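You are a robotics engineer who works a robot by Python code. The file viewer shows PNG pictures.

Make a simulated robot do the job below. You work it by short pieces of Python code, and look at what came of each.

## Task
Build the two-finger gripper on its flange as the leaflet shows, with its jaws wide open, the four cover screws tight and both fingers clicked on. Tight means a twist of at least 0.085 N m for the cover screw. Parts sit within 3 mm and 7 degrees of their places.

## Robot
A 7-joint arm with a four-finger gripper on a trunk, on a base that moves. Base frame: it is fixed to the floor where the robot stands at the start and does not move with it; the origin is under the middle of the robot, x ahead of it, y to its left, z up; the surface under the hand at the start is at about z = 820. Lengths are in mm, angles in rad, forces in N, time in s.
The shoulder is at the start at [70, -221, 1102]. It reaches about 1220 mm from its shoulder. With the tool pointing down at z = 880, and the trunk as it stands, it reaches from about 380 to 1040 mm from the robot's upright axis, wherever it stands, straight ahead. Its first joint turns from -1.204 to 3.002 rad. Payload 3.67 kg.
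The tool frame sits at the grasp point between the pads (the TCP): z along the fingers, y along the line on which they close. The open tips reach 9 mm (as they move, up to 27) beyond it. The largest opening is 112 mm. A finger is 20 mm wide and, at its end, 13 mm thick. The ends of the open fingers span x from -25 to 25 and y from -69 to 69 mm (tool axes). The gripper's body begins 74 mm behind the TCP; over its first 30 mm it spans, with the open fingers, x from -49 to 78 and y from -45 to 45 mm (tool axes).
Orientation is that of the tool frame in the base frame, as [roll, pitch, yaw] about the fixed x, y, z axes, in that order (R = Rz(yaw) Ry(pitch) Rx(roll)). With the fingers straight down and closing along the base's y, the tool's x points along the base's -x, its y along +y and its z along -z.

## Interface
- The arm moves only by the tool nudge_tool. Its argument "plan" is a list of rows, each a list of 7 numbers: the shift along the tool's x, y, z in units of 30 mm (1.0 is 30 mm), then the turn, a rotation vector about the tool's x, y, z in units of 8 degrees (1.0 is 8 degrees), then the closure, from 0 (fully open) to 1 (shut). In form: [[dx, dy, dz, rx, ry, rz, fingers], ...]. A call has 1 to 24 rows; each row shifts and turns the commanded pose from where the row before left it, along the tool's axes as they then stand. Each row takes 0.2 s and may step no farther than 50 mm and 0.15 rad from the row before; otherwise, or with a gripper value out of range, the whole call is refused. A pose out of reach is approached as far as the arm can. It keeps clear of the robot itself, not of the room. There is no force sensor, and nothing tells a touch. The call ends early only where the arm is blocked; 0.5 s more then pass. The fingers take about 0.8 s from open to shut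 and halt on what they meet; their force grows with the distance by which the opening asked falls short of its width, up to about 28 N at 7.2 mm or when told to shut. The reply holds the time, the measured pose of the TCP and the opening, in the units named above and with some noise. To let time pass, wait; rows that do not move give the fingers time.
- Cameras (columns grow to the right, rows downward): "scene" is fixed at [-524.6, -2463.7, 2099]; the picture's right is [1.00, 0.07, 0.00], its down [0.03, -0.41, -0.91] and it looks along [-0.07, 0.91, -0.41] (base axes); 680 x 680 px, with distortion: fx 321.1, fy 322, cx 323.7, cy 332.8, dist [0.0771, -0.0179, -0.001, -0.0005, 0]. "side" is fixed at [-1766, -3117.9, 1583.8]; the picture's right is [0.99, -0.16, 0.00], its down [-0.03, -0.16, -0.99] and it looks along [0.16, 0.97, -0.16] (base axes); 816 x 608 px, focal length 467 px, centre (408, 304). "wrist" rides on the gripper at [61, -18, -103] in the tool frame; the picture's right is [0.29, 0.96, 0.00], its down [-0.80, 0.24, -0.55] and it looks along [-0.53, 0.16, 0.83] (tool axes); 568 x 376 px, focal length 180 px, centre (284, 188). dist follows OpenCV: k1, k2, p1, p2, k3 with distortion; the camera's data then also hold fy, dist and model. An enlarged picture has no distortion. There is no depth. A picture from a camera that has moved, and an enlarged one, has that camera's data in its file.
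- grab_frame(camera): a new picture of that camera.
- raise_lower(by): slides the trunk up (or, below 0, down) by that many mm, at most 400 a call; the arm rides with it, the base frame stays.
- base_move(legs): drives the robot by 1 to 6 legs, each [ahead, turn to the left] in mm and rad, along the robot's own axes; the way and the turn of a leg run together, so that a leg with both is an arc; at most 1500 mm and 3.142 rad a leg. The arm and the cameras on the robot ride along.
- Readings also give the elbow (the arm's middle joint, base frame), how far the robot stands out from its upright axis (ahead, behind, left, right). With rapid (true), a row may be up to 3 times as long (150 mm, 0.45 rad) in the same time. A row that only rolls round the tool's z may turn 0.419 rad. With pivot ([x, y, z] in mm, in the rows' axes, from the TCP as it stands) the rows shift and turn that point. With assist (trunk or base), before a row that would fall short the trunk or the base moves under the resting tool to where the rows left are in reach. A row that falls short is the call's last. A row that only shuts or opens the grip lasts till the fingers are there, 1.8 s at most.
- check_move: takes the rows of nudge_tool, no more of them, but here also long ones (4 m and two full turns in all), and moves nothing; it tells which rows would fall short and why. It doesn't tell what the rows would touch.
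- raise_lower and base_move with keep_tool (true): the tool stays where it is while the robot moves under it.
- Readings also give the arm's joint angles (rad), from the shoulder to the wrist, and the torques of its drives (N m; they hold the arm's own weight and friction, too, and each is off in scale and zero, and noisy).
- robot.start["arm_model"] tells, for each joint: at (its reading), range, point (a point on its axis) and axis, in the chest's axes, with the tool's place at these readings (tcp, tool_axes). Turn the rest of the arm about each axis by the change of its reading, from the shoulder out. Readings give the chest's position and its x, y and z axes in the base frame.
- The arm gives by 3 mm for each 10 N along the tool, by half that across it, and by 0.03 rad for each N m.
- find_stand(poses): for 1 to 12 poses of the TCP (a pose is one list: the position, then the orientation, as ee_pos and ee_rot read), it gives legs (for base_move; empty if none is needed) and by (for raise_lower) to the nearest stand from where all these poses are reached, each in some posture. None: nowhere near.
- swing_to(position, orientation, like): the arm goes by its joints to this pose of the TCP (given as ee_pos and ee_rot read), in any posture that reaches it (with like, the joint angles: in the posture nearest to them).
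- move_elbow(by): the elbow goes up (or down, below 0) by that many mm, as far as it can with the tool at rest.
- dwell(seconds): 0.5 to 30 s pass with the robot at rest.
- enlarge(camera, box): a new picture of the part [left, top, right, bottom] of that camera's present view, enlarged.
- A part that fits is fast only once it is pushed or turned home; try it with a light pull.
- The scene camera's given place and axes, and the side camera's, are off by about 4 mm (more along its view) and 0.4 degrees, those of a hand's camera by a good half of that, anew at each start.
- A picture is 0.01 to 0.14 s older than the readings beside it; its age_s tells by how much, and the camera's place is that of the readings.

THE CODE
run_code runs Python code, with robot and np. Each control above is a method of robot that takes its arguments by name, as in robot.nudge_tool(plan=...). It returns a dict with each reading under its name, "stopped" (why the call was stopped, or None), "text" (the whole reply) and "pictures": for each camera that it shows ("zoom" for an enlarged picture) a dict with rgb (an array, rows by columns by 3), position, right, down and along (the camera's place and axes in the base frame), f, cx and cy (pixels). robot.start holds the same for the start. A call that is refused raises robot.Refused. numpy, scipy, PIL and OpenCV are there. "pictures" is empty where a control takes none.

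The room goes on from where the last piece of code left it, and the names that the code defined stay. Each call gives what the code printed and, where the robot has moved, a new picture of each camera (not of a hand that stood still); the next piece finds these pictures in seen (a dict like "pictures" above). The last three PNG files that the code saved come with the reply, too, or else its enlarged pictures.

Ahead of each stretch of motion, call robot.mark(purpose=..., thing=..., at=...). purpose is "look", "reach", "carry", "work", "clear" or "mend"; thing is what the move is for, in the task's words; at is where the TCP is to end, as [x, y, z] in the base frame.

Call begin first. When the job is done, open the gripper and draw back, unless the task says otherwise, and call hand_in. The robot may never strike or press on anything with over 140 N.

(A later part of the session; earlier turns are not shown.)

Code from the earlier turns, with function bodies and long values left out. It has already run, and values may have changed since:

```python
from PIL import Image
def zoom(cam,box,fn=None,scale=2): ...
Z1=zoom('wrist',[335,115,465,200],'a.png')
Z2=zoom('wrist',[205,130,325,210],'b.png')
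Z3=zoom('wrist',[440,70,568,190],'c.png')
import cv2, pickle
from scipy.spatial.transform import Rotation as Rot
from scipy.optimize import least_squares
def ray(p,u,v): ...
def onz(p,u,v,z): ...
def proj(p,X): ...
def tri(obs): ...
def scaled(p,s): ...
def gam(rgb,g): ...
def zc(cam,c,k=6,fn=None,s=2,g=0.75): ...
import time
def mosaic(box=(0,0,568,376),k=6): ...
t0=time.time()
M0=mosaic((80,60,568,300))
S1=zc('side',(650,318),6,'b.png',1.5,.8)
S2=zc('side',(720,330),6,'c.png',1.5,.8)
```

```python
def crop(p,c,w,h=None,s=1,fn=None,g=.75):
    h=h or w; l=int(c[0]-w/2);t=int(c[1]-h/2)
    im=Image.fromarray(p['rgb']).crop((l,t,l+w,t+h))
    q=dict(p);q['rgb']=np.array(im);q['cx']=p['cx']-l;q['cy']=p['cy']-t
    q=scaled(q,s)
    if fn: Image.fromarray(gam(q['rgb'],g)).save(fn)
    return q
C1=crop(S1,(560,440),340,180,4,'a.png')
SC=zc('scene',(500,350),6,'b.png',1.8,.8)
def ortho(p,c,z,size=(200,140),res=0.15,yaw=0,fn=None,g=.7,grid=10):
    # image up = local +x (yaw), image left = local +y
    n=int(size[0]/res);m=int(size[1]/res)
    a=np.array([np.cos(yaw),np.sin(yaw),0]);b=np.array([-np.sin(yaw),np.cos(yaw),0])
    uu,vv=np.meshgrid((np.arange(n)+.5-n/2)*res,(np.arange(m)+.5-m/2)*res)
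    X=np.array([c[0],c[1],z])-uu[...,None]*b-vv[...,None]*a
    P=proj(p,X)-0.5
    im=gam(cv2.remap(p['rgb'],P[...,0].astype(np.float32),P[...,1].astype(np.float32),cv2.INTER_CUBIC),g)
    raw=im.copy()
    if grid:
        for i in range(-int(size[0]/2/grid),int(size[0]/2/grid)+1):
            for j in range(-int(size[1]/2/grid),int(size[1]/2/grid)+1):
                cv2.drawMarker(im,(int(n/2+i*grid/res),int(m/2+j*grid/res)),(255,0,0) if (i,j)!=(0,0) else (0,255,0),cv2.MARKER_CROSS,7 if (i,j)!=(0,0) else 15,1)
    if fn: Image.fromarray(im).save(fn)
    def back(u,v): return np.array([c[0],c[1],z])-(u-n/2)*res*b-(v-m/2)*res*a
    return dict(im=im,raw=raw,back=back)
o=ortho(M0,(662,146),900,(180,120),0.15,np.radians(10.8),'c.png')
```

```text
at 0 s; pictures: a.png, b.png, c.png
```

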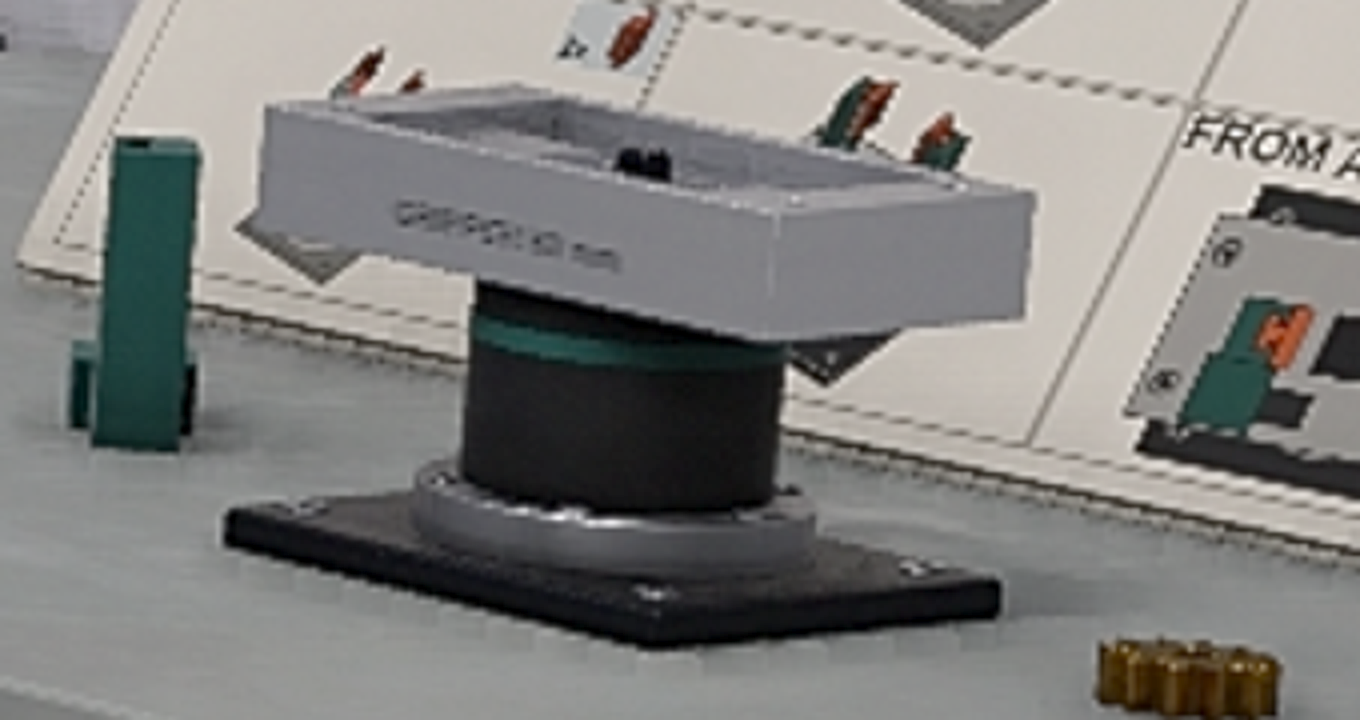

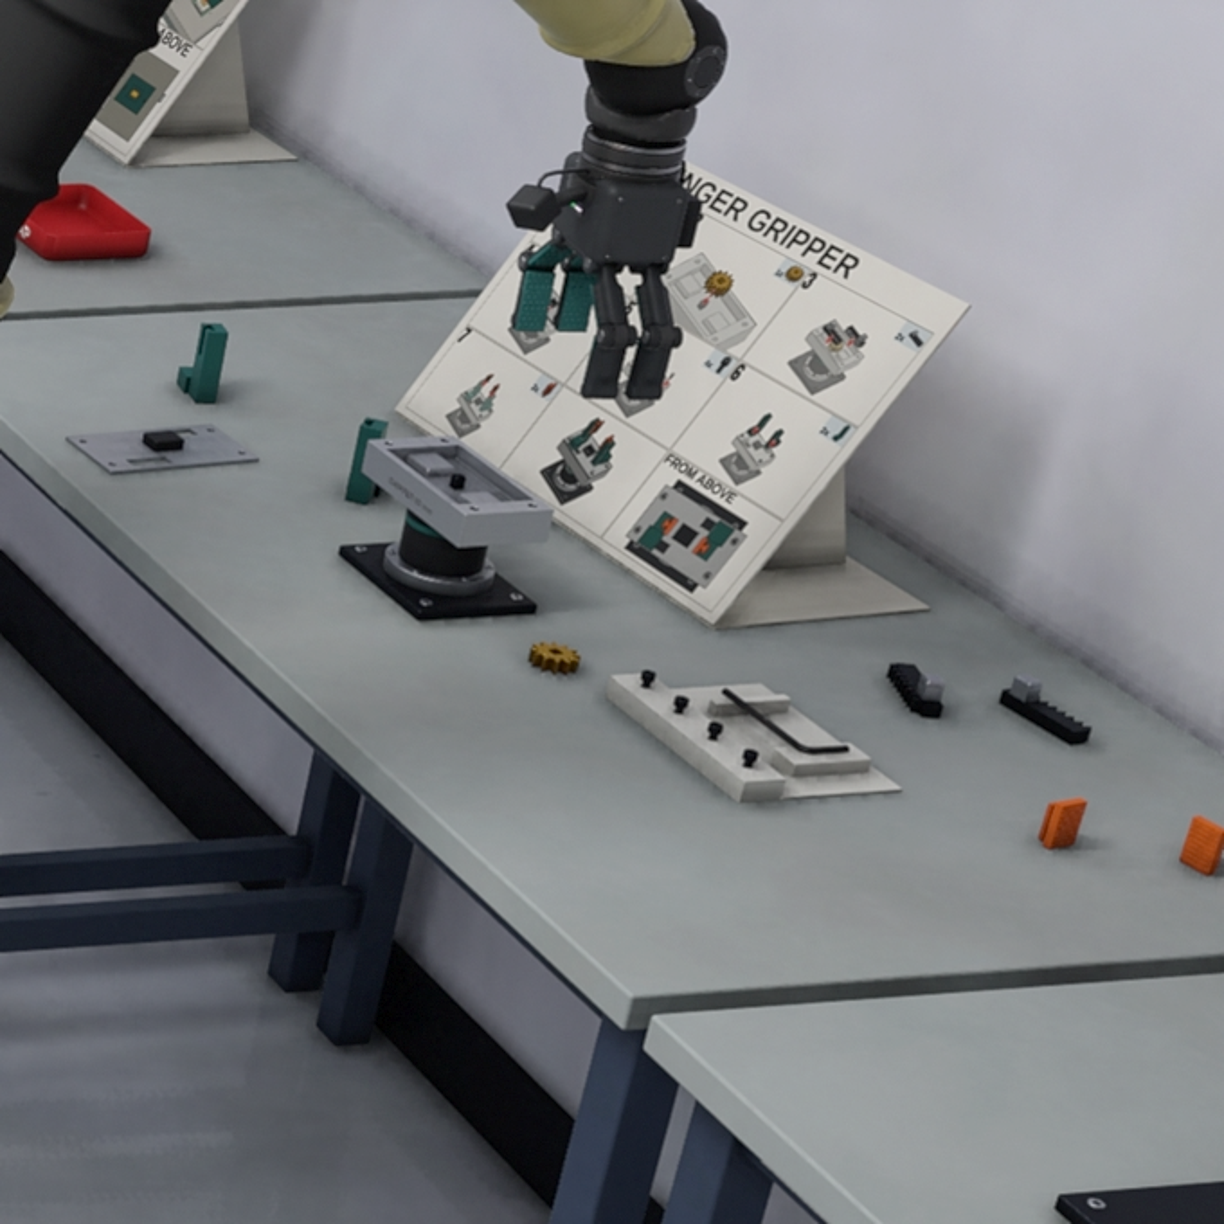

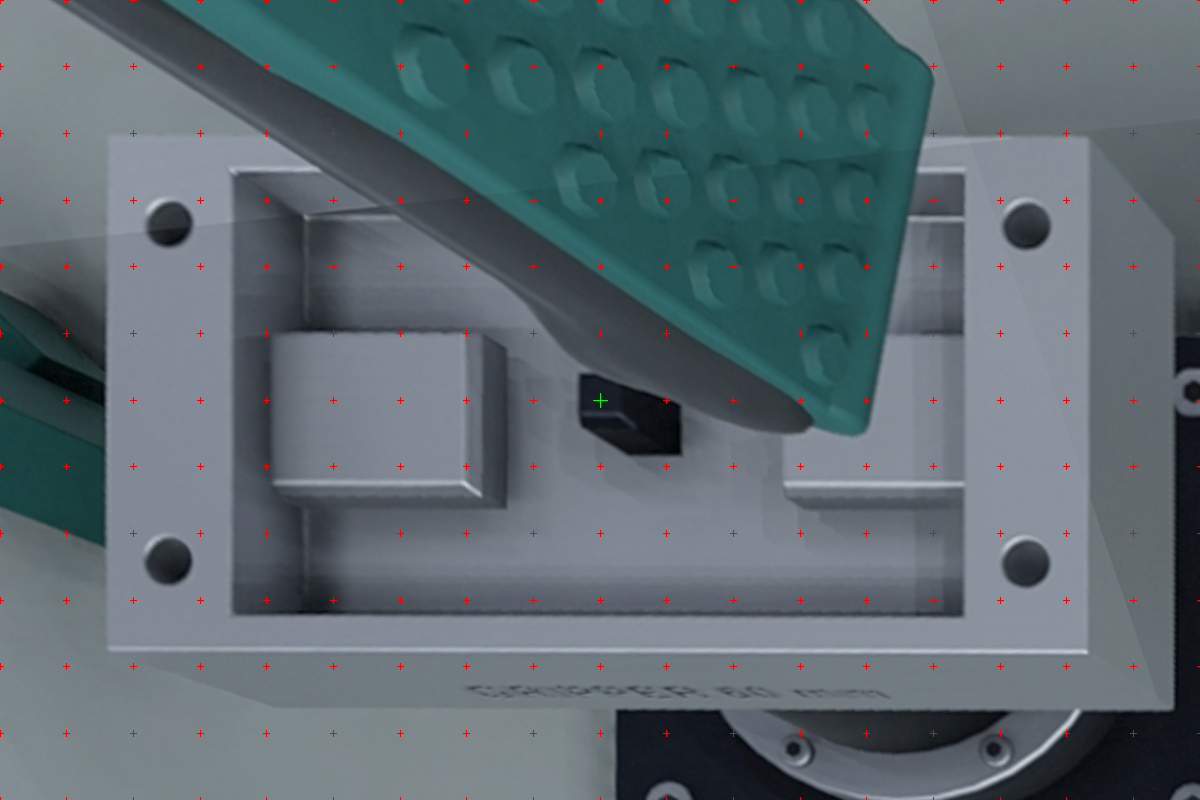

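```python
Z1s=scaled(Z1,2);Z2s=scaled(Z2,2);Z3s=scaled(Z3,2)
feat={
 'h_nr':[(Z1s,222,254),(C1,777,213),(SC,461,516)],
 'h_nl':[(Z1s,885,325),(C1,267,106),(SC,369,441)],
 'h_fl':[(Z1s,703,623),(C1,520,86),(SC,452,436)],
 'h_fr':[(Z1s,113,569),(C1,1034,191),(SC,553,510)],
 'hb_nr':[(Z1s,176,209),(C1,770,343),(SC,456,547)],
 'b_nr':[(Z1s,143,71),(C1,655,647),(SC,419,619)],
 'b_nl':[(Z1s,612,124),(C1,224,546),(SC,339,554)],
 'b_fr':[(Z1s,33,436),(C1,999,615),(SC,535,612)],
 'gear':[(Z2s,988,172),(C1,1190,652),(SC,555,653)],
 'tray_fr':[(Z2s,160,540),(S2,401,458),(SC,901,790)],
 'tray_nr':[(Z2s,99,130),(S2,291,450),(SC,741,786)],
 'tray_nl':[(Z2s,773,199),(S2,123,410),(SC,608,676)],
 's1':[(Z2s,177,217),(S2,285,429),(SC,750,753)],
 's4':[(Z2s,684,267),(S2,158,399),(SC,649,674)],
 'cov_nr':[(Z3s,820,60),(SC,110,471)],
 'cov_nl':[(Z3s,1057,70),(SC,66,437)],
 'cov_fr':[(Z3s,537,499),(SC,258,459),(S1,318,443)],
 'f1top':[(Z1s,1009,551),(C1,158,143),(SC,376,422)],
 'f2top':[(Z3s,1040,663),(SC,213,326)],
}
def rotcam(p,w,t=(0,0,0)):
    R=Rot.from_rotvec(w).as_matrix();q=dict(p)
    for k in('right','down','along'):q[k]=R@p[k]
    q['position']=p['position']+np.array(t);return q
def which(p):
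    if abs(p['position'][0]+1766)<1:return 'side'
    if abs(p['position'][0]+524.6)<1:return 'scene'
    return 'wrist'
names=list(feat);X0=np.array([tri(feat[n])[0] for n in names])
def res(x):
    w={'side':x[0:3],'scene':x[3:6],'wrist':np.zeros(3)};t={'side':x[6:9],'scene':x[9:12],'wrist':np.zeros(3)};X=x[12:].reshape(-1,3);r=[]
    for n,P in zip(names,X):
        for p,u,v in feat[n]:
            k=which(p);q=rotcam(p,w[k],t[k]);d=np.linalg.norm(P-q['position'])
            r+=list((proj(q,P)-[u,v])/q['f']*d/(0.4 if k=='wrist' else 1))
    r+=list(x[:6]/0.007)+list(x[6:12]/5)
    r+=[(X[names.index(n)][2]-820)/1. for n in('b_nr','b_nl','b_fr')]
    return np.array(r)
s=least_squares(res,np.r_[np.zeros(12),X0.ravel()],loss='soft_l1')
FIX=dict(side=(s.x[0:3],s.x[6:9]),scene=(s.x[3:6],s.x[9:12]))
print(s.x[:6]*57.3,s.x[6:12],np.std(s.fun))
for n,P,P0 in zip(names,s.x[12:].reshape(-1,3),X0):print(n,P,P0)
def fx(p): return rotcam(p,*FIX[which(p)])
for n,(a,b) in dict(pad1=((548,476),(1057,847)),pad2=((662,479),(1199,871)),r1post=((371,392),(932,681)),r2post=((440,389),(1026,680)),leafcorner=((163,391),(717,628)),leaftop=((308,87),(970,306))).items():
    print(n,tri([(fx(S2),*a),(fx(SC),*b)]),onz(fx(SC),*b,820))
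print('leaf TL',tri([(fx(S1),528,142),(robot.start['pictures']['wrist'],513,342)]),'BL',onz(fx(SC),394,411,820))
```

```text
[-0.28  0.03 -0.16 -0.09  0.08 -0.13] [-0.51 -1.74 -1.28  0.61  1.76  0.85] 0.7881059857460037
h_nr [634.84  58.44 916.12] [624.55  54.47 930.67]
h_nl [608.97 195.16 916.42] [600.76 190.96 929.17]
h_fl [680.42 208.75 916.46] [668.43 199.43 931.96]
h_fr [706.59  72.34 916.66] [693.78  65.07 933.11]
hb_nr [635.01  58.37 888.52] [625.65  54.99 902.98]
b_nr [620.43  66.15 820.43] [612.49  64.02 834.91]
b_nl [598.   184.69 819.73] [591.04 181.   832.81]
b_fr [717.92  85.32 820.15] [706.19  80.2  836.63]
gear [697.    -0.68 830.24] [687.15  -2.93 845.42]
tray_fr [ 869.31 -181.79  821.02] [ 858.83 -179.27  833.83]
tray_nr [ 746.1  -204.91  835.26] [ 737.82 -201.5   847.64]
tray_nl [716.17 -49.01 836.57] [706.38 -49.99 851.44]
s1 [ 757.05 -182.46  847.56] [ 748.86 -179.62  860.89]
s4 [734.42 -65.82 848.34] [724.89 -66.65 863.32]
cov_nr [457.87 329.04 820.8 ] [455.26 332.52 822.47]
cov_nl [439.15 399.43 821.65] [436.78 404.35 821.76]
cov_fr [592.9  364.43 821.69] [584.6  360.74 834.62]
f1top [651.28 292.4  890.12] [642.73 286.77 903.15]
f2top [585.56 501.69 886.34] [584.23 511.77 885.62]
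pad1 (array([ 944.3 , -247.95,  816.78]), [0.4199613785807711, 0.4199613785814091]) [ 940.62 -252.87  820.  ]
pad2 (array([1024.93, -274.09,  816.99]), [0.06113425077325857, 0.06113425077349676]) [1021.3  -279.13  820.  ]
r1post (array([944.15, -57.33, 845.52]), [0.24879034044494275, 0.2487903404449411]) [974.    -8.84 820.  ]
r2post (array([1015.63,  -50.67,  844.7 ]), [0.4725994713500943, 0.47259947134961416]) [1045.97   -2.42  820.  ]
leafcorner (array([844.9 ,  62.5 , 824.32]), [0.9112887586474759, 0.9112887586467332]) [849.47  69.45 820.  ]
leaftop (array([ 987.44,   98.42, 1084.59]), [0.2019940747173606, 0.2019940747172095]) [1381.26  765.17  820.  ]
leaf TL (array([ 898.73,  521.38, 1079.86]), [0.949327672884234, 0.9493276728841525]) BL [746.48 478.11 820.  ]
at 0 s; pictures: none, as the robot has not moved
```

```python
o1=ortho(M0,(697,-0.7),830,(60,60),0.08,0,'a.png')
o2=ortho(M0,(940,-45),830,(120,90),0.12,0,'b.png',g=.5)
o3=ortho(M0,(515,382),823.5,(130,180),0.18,np.radians(14),'c.png')
```

```text
at 0 s; pictures: a.png, b.png, c.png
```

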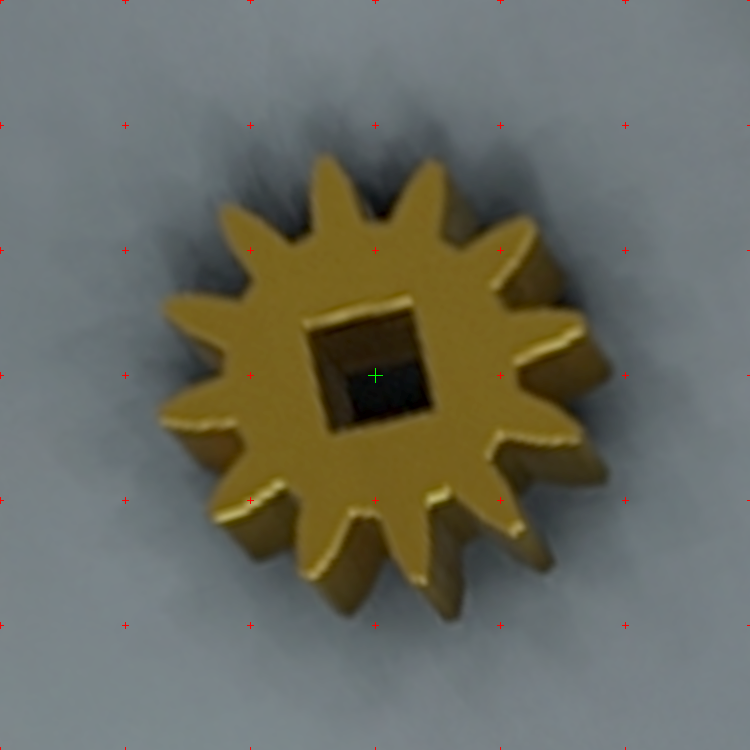

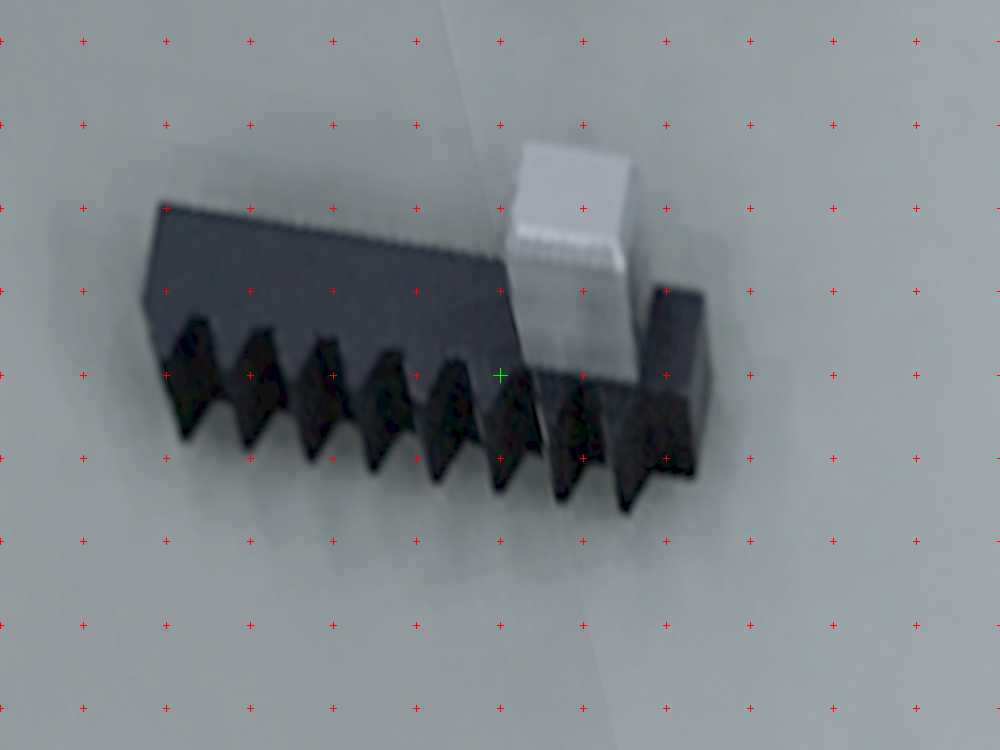

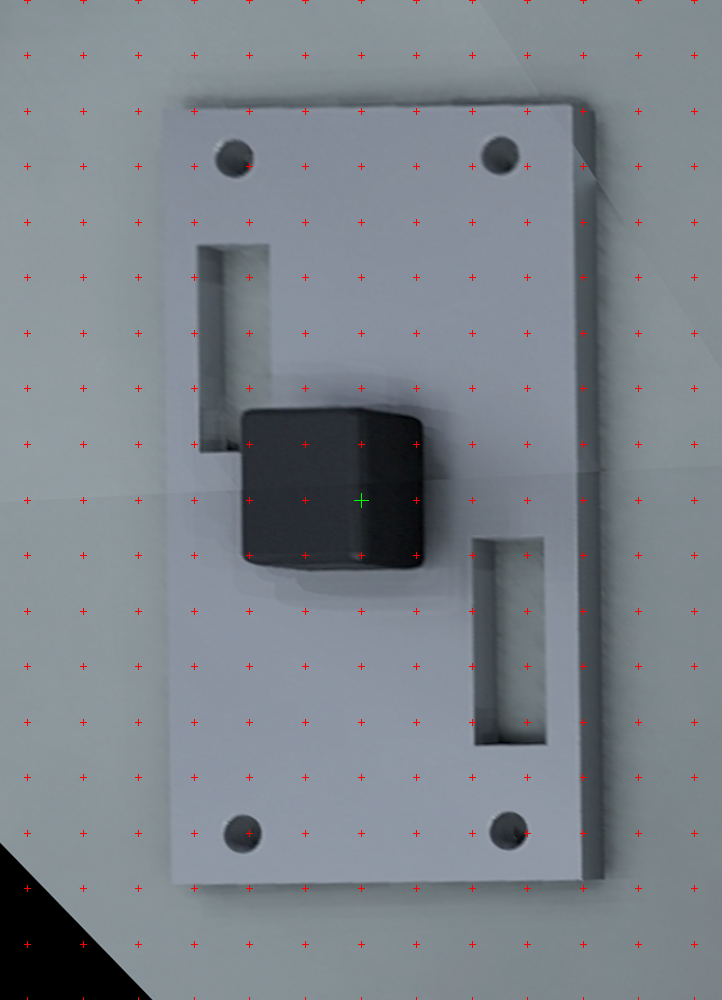

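```python
from scipy.spatial.transform import Slerp
R0=np.diag([-1.,1,-1])
def Rz(a): return Rot.from_euler('z',a,degrees=True).as_matrix()
def Rdown(psi): return Rz(psi)@R0
def Rof(e): return Rot.from_euler('xyz',e).as_matrix()
def psi_of(R): return np.degrees(np.arctan2(-R[1,0],-R[0,0]))
ST=dict(p=np.array(robot.start['ee_pos'],float),R=Rof(robot.start['ee_rot']),c=0.0,last=robot.start)
LOG=[]
def clos(w): return float(np.clip(1-w/112.,0,1))
def rows_from(poses):
    p,R=ST['p'],ST['R'];rows=[]
    for q,Q,c in poses:
        rows.append(list(R.T@(q-p)/30)+list(Rot.from_matrix(R.T@Q).as_rotvec()/np.radians(8))+[float(c)]);p,R=q,Q
    return [[float(x) for x in r] for r in rows]
def report(r):
    P=np.array(r['ee_pos']);Rm=Rof(r['ee_rot'])
    e=np.degrees(Rot.from_matrix(Rm@ST['R'].T).as_rotvec())
    print('t %.1f'%r['time_s'],'pos',P,'psi %.2f'%psi_of(Rm),'meas-cmd',P-ST['p'],'rot',e,'w',r['gripper_width'],'stop',r['stopped'],'\n   q',r['joint angles'],'tau',r['joint torques'])
def send(poses,quiet=False):
    for i in range(0,len(poses),24):
        ch=poses[i:i+24]
        r=robot.nudge_tool(plan=rows_from(ch))
        ST['p'],ST['R'],ST['c']=np.array(ch[-1][0],float),ch[-1][1],ch[-1][2];ST['last']=r
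        LOG.append(dict(p=ST['p'].copy(),R=ST['R'].copy(),c=ST['c'],r={k:v for k,v in r.items() if k!='pictures'}))
        if r['stopped']: 
            print('STOPPED',r['text']);break
    if not quiet: report(r)
    return r
def path(wps,v=45,w=0.14,blend=25,ease=True,vend=None):
    # wps: list of (pos, R or None, closure or None); smooth, corners rounded
    P=[ST['p']];Rs=[ST['R']];C=[ST['c']]
    for wp in wps:
        P.append(np.array(wp[0],float));Rs.append(wp[1] if len(wp)>1 and wp[1] is not None else Rs[-1]);C.append(wp[2] if len(wp)>2 and wp[2] is not None else C[-1])
    T=[0]
    for i in range(1,len(P)):
        T.append(T[-1]+max(np.linalg.norm(P[i]-P[i-1])/v,np.linalg.norm(Rot.from_matrix(Rs[i-1].T@Rs[i]).as_rotvec())/w,1e-3))
    T=np.array(T);sl=Slerp(T,Rot.from_matrix(np.array(Rs)));P=np.array(P)
    tot=T[-1]
    a=min(2.0,tot) if ease else 0   # rows for speeding up and slowing down
    n=max(1,int(np.ceil(tot+a)))
    if ease and n>1:
        sp=np.minimum(1,np.minimum((np.arange(n)+.6)/2.0,(n-np.arange(n)-.6)/2.2))
        while sp.sum()<tot:
            n+=1;sp=np.minimum(1,np.minimum((np.arange(n)+.6)/2.0,(n-np.arange(n)-.6)/2.2))
    else: sp=np.ones(n)
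    ts=np.minimum(np.cumsum(sp)/sp.sum()*tot,tot)
    out=[]
    f=lambda t:np.array([np.interp(t,T,P[:,k]) for k in range(3)])
    for t in ts:
        h=min(blend/v,t,tot-t)
        q=np.mean([f(t+d) for d in np.linspace(-h,h,9)],0)
        out.append((q,sl(t).as_matrix(),float(np.interp(t,T,C))))
    return out
def go(*wps,**k):
    quiet=k.pop('quiet',False)
    return send(path(list(wps),**k),quiet)
def chk(pos,R):
    r=robot.check_move(plan=rows_from([(np.array(pos,float),R,0)]));print(pos,r['text'][:400])
chk((697,0,848),Rdown(102.7));chk((1030,-50,865),Rdown(20));chk((1040,-277,870),Rdown(30));chk((585,502,900),Rdown(0));chk((515,382,850),Rdown(100))
robot.mark(purpose='reach',thing='pinion',at=[697.5,-0.5,849])
r=go(((697.5,-0.5,965),Rdown(102.7),clos(50)))
print(r['text'])
```

```text
(697, 0, 848) every row is in reach
(1030, -50, 865) every row is in reach
(1040, -277, 870) every row is in reach
(585, 502, 900) would fall short: row 1 (row 1: joint 2 at its end (1 is at the shoulder); short by 5.0 mm and 0.0 rad; no clear posture reaches the last pose from here; it does with the base 100.0 mm ahead and 0.0 to the left and the trunk moved by -150.0; it does with the tool turned by [0.192, 0.192, 0.0] rad about the base axes; with assist the robot looks for a place from which the rows are in reach)
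(515, 382, 850) every row is in reach
t 3.5 pos [699.2  -0.6 964.4] psi 102.59 meas-cmd [ 1.7 -0.1 -0.6] rot [-0.01 -0.21 -0.11] w 49.8 stop None 
   q [2.361, 0.237, 0.709, 1.822, -0.806, -0.948, -0.817] tau [39.64, -1.43, 5.44, -17.83, -0.16, 0.03, 0.17]
time_s: 3.5
ee_pos: [699.2, -0.6, 964.4]
ee_rot: [-3.138, -0.001, -1.351]
gripper_width: 49.8
joint angles: [2.361, 0.237, 0.709, 1.822, -0.806, -0.948, -0.817]
joint torques: [39.64, -1.43, 5.44, -17.83, -0.16, 0.03, 0.17]
elbow: [447.4, -320.0, 1446.3]
joints allow a turn about the tool's z of: [2.618, -2.443]
trunk travel left (down, up): [-550.0, 290.0]
robot x, y, heading: [-1.2, 2.2, 0.001]
stands out: [765.0, 280.0, 300.0, 406.0]
chest position: [0.7, 0.1, 1102.3]
chest axes: [[1.0, 0.0, -0.0001], [0.0, 1.0, 0.0001], [0.0001, -0.0001, 1.0]]
at 4 s; pictures: scene, wrist, side
```

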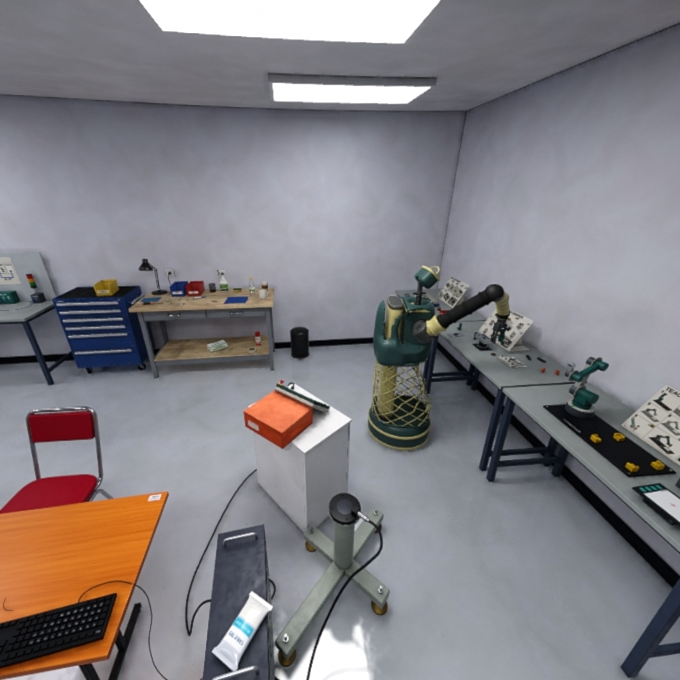

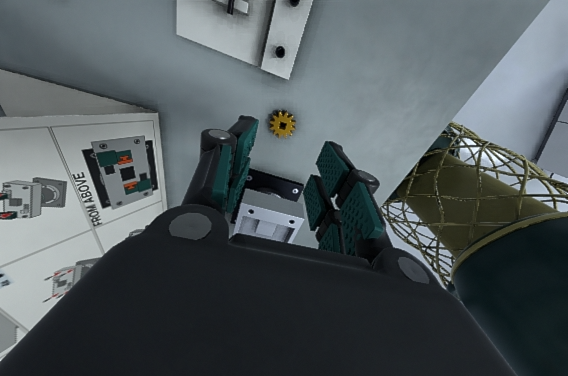

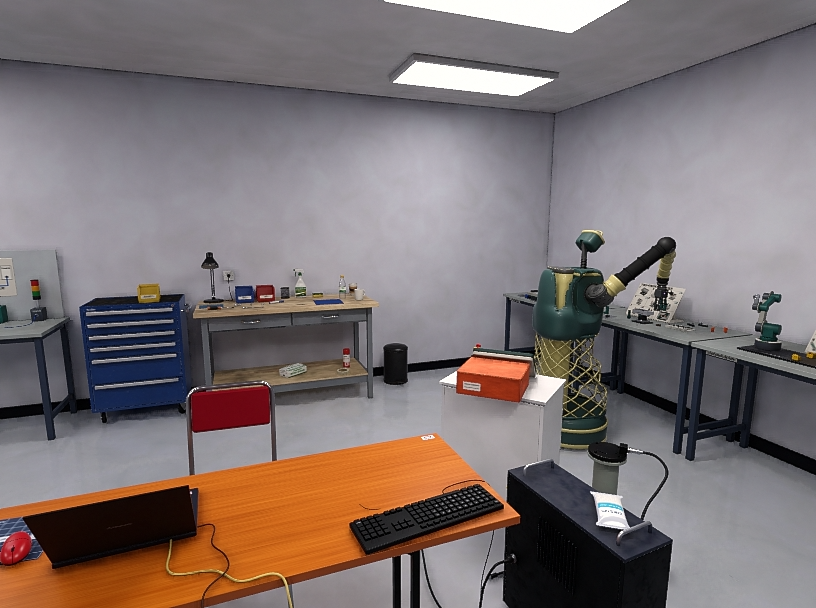

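```python
M1=mosaic((0,0,400,310))
W1=seen['wrist']
print(W1['position'],M1['position'],W1['along'],M1['along'])
def plane_view(p,O,a,b,size,res,fn,g=.9):
    n=int(size[0]/res);m=int(size[1]/res)
    uu,vv=np.meshgrid((np.arange(n)+.5)*res,(np.arange(m)+.5)*res)
    X=O+uu[...,None]*a+vv[...,None]*b
    P=proj(p,X)-.5
    im=gam(cv2.remap(p['rgb'],P[...,0].astype(np.float32),P[...,1].astype(np.float32),cv2.INTER_CUBIC),g)
    Image.fromarray(im).save(fn);return im
LTL=np.array([898.7,521.4,1082]);LTR=np.array([987.4,98.4,1082]);LBR=np.array([846,63,823])
la=(LTR-LTL)/np.linalg.norm(LTR-LTL);lb=(LBR-LTR)/np.linalg.norm(LBR-LTR)
print(np.linalg.norm(LTR-LTL),np.linalg.norm(LBR-LTR),la@lb)
plane_view(M1,LTL+la*120+lb*20,la,lb,(320,280),0.24,'a.png')
crop(M1,(283*6,124*6),400,400,2,'b.png')
crop(M1,(290*6,185*6),1200,900,1,'c.png');
```

```text
[ 730.5  -57.1 1068.1] [ 730.5  -57.1 1068.1] [-0.27  0.48 -0.83] [-0.27  0.48 -0.83]
432.1998264691924 297.20047106288376 0.018933594013944868
at 4 s; pictures: a.png, b.png, c.png
```

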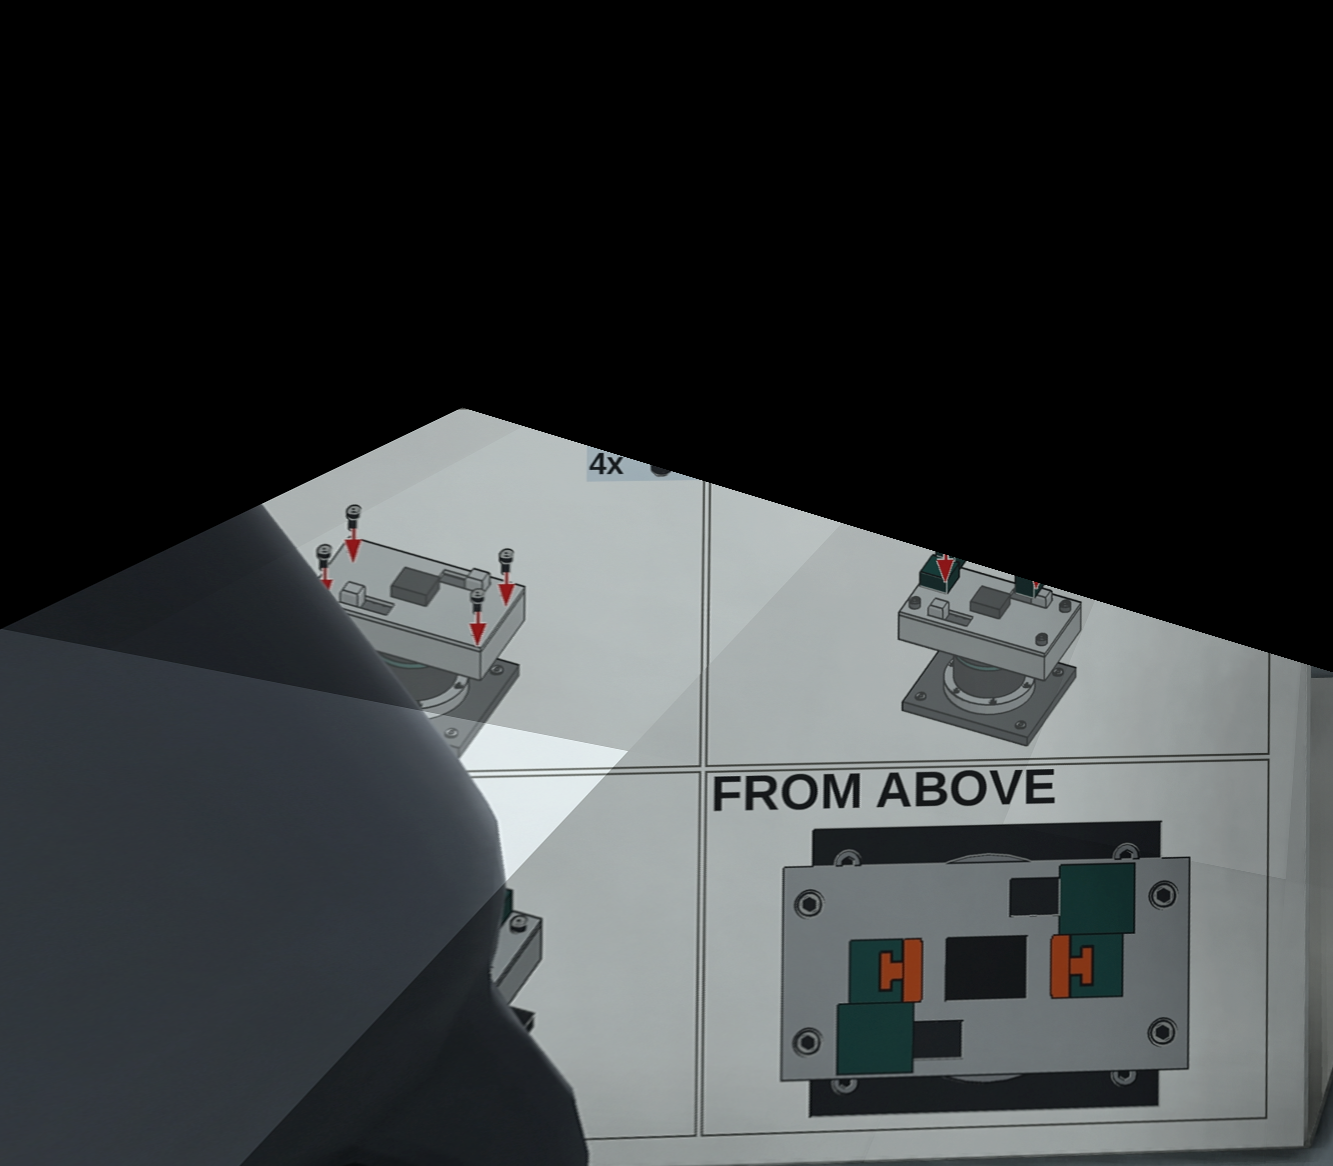

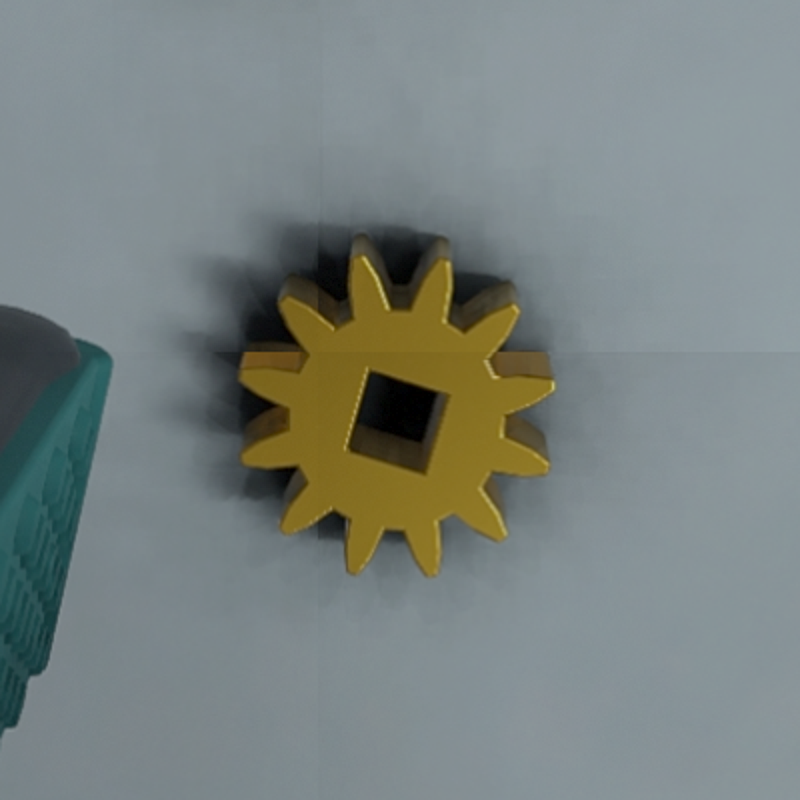

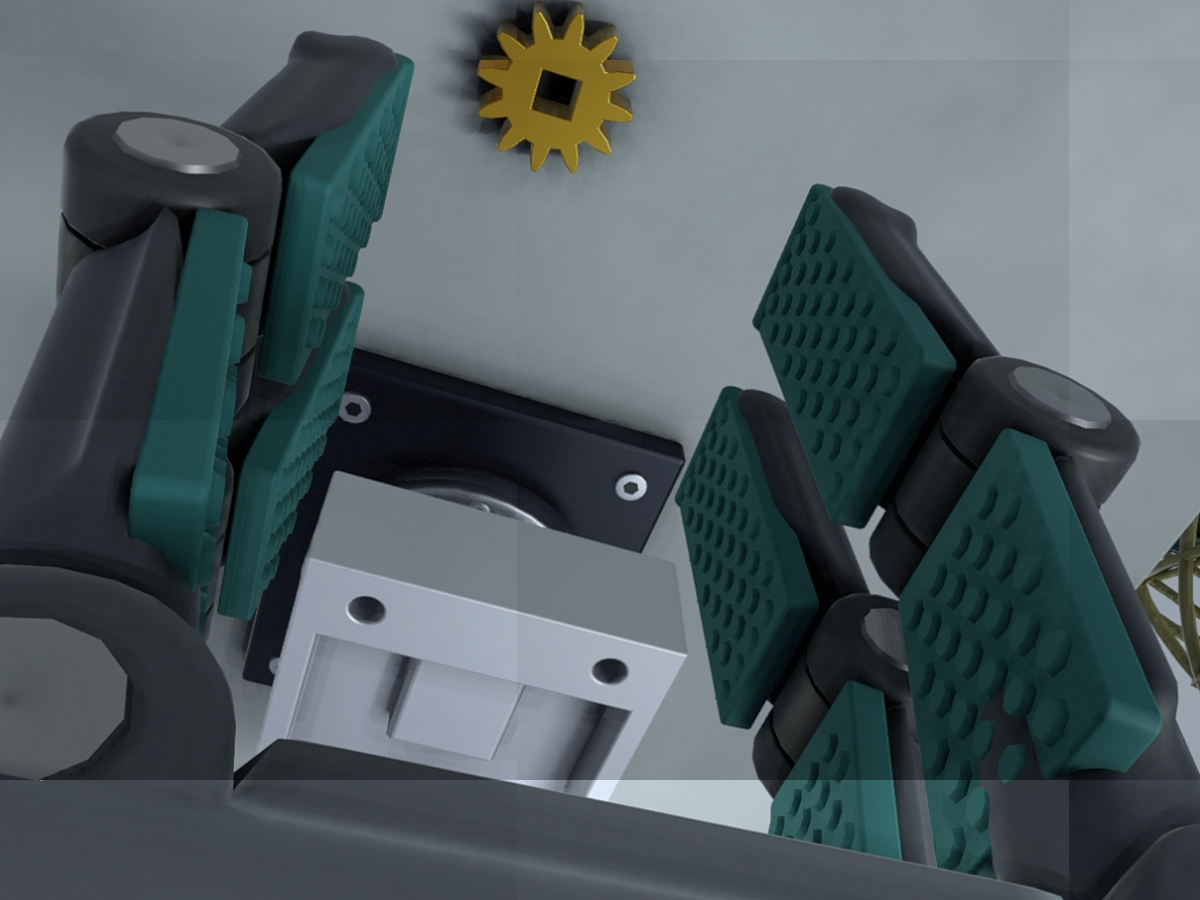

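```python
def cam_in_tool(p,r):
    R=Rof(r['ee_rot']);P=np.array(r['ee_pos'])
    return R.T@(p['position']-P),R.T@np.array([p['right'],p['down'],p['along']]).T
for p,rr in((M0,robot.start),(M1,ST['last'])):
    a,b=cam_in_tool(p,rr);print(a);print(b.T*100)
CT=(cam_in_tool(M0,robot.start)[0]+cam_in_tool(M1,ST['last'])[0])/2
CR=Rot.from_matrix([cam_in_tool(M0,robot.start)[1],cam_in_tool(M1,ST['last'])[1]]).mean().as_matrix()
def toolcam(p):
    q=dict(p);q['position']=CT.copy();q['right'],q['down'],q['along']=CR.T;return q
def onax(p,u,v,ax,val):
    d=ray(p,u,v);return p['position']+d*(val-p['position'][ax])/d[ax]
T1=toolcam(M1);T0=toolcam(M0)
for (u,v,x,y) in[(815,185,25,24.9),(752,323,5,24.9),(725,388,-5,24.9),(676,498,-25,24.9),(412,60,25,-24.9),(381,218,5,-24.9),(362,287,-5,-24.9)]:
    print(x,y,onax(T1,u+1140,v+660,0,x),onax(T1,u+1140,v+660,1,y))
for (u,v,x,y) in[(876,307,25,56),(832,373,5,56),(812,406,-5,56),(777,459,-25,56),(372,153,25,-56),(368,246,5,-56),(365,288,-5,-56),(362,360,-25,-56)]:
    print(x,y,onax(T0,u*2,v*2,0,x),onax(T0,u*2,v*2,1,y))
o=ortho(M1,(697.5,-0.5),830,(50,50),0.06,np.radians(12.7),'a.png',grid=5)
o=ortho(M1,(657.7,133.7),916.4,(180,120),0.15,np.radians(10.8),'b.png')
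```

```text
[  60.23  -18.74 -103.27]
[[ 28.93  95.72   0.01]
 [-79.67  24.09 -55.42]
 [-53.05  16.03  83.24]]
[  62.07  -18.6  -103.57]
[[ 28.99  95.7   -0.19]
 [-79.74  24.04 -55.35]
 [-52.92  16.2   83.29]]
25 24.9 [25.   26.96 35.77] [26.63 24.9  29.49]
5 24.9 [ 5.   25.85 33.25] [ 6.19 24.9  30.34]
-5 24.9 [-5.   25.55 31.67] [-4.03 24.9  29.69]
-25 24.9 [-25.    25.4   31.44] [-24.03  24.9   29.92]
25 -24.9 [ 25.   -27.3   36.25] [ 35.05 -24.9   -2.58]
5 -24.9 [  5.   -26.73  33.34] [ 17.76 -24.9    2.27]
-5 -24.9 [ -5.   -27.2   32.49] [ 12.85 -24.9   -4.18]
25 56 [25.   59.54 16.44] [26.64 56.   11.01]
5 56 [ 5.   58.8  16.26] [ 7.03 56.   11.95]
-5 56 [-5.   57.67 14.27] [-3.56 56.   11.7 ]
-25 56 [-25.    57.3   14.46] [-23.53  56.    12.45]
25 -56 [ 25.   -60.42  18.3 ] [ 28.82 -56.     5.42]
5 -56 [  5.   -59.53  16.29] [  9.85 -56.     5.96]
-5 -56 [ -5.   -59.22  14.92] [  0.26 -56.     5.51]
-25 -56 [-25.   -58.76  14.15] [-19.07 -56.     6.06]
at 4 s; pictures: a.png, b.png
```

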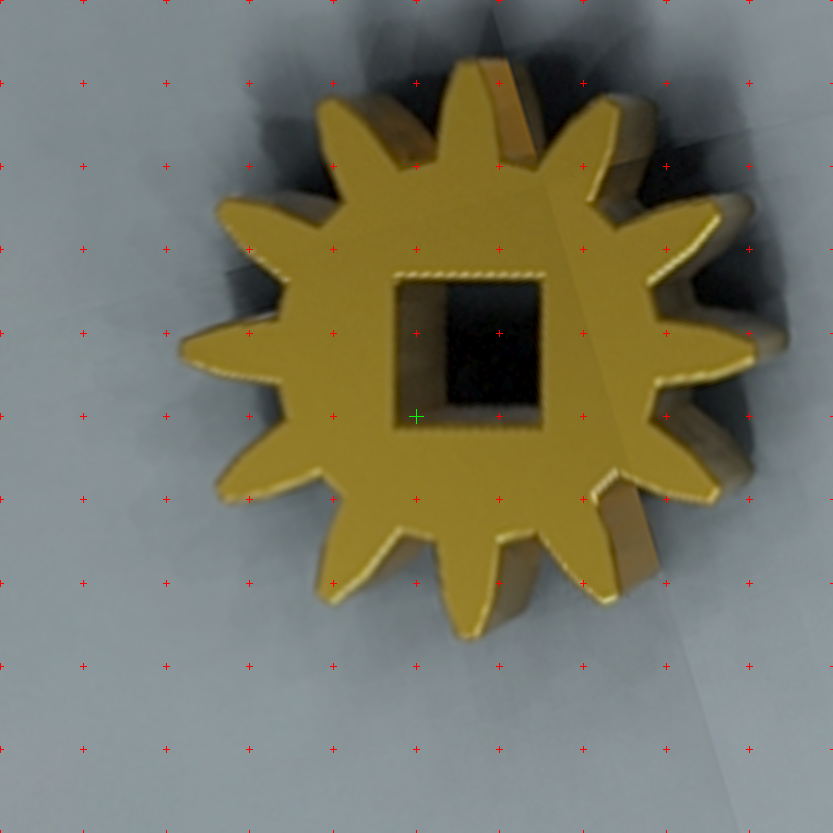

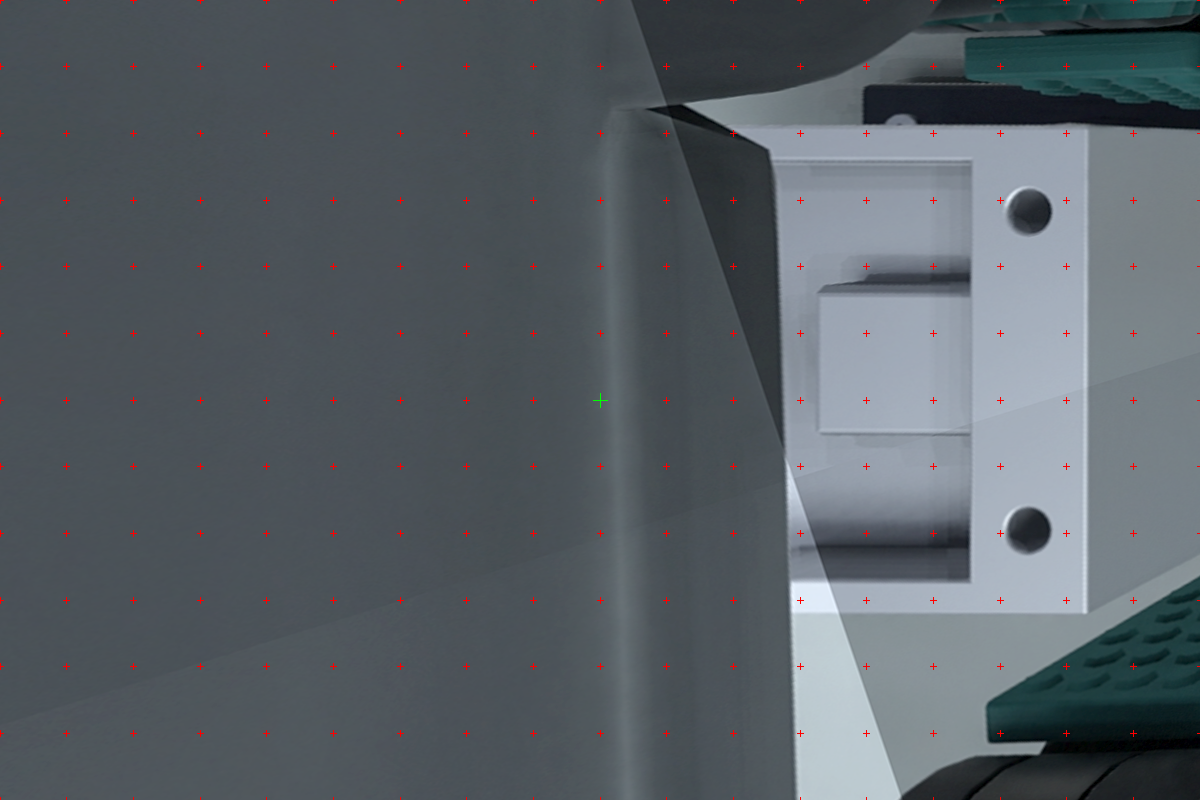

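```python
def sheet(items,fn,half=30,s=4,cols=5,g=.7):
    # items: (pic,u,v) -> tiles centred on (u,v) with a cross; ticks each 5 px
    tiles=[]
    for k,(p,u,v) in enumerate(items):
        M=np.array([[s,0,(half-u)*s+.5*s-.5],[0,s,(half-v)*s+.5*s-.5]])
        t=gam(cv2.warpAffine(p['rgb'],M,(2*half*s,2*half*s),flags=cv2.INTER_CUBIC),g).copy()
        c=half*s
        for i in range(-half//5+1,half//5):
            cv2.circle(t,(c+i*5*s,c),1,(255,0,0),-1);cv2.circle(t,(c,c+i*5*s),1,(255,0,0),-1)
        cv2.drawMarker(t,(c,c),(255,255,0),cv2.MARKER_CROSS,9,1)
        cv2.putText(t,str(k),(4,16),0,.55,(255,255,0),1);t[-1]=255;t[:,-1]=255;tiles.append(t)
    while len(tiles)%cols:tiles.append(np.zeros_like(tiles[0]))
    Image.fromarray(np.vstack([np.hstack(tiles[i:i+cols]) for i in range(0,len(tiles),cols)])).save(fn)
Image.fromarray(gam(M1['rgb'][:700,1000:2000],.8)).save('c.png')
f1=[(M1,u+1140,v+660) for u,v in[(815,185),(752,323),(725,388),(676,498),(412,60),(381,218),(362,287),(366,610),(610,671),(353,408),(631,487),(305,557),(687,655),(556,95),(316,634)]]
sheet(f1,'a.png')
f0=[(M0,u*2,v*2) for u,v in[(876,307),(832,373),(812,406),(777,459),(372,153),(368,246),(365,288),(822,343),(848,272),(796,306),(828,209),(804,358),(838,253),(689,265),(362,360)]]
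sheet(f0,'b.png')
```

```text
at 4 s; pictures: c.png, a.png, b.png
```

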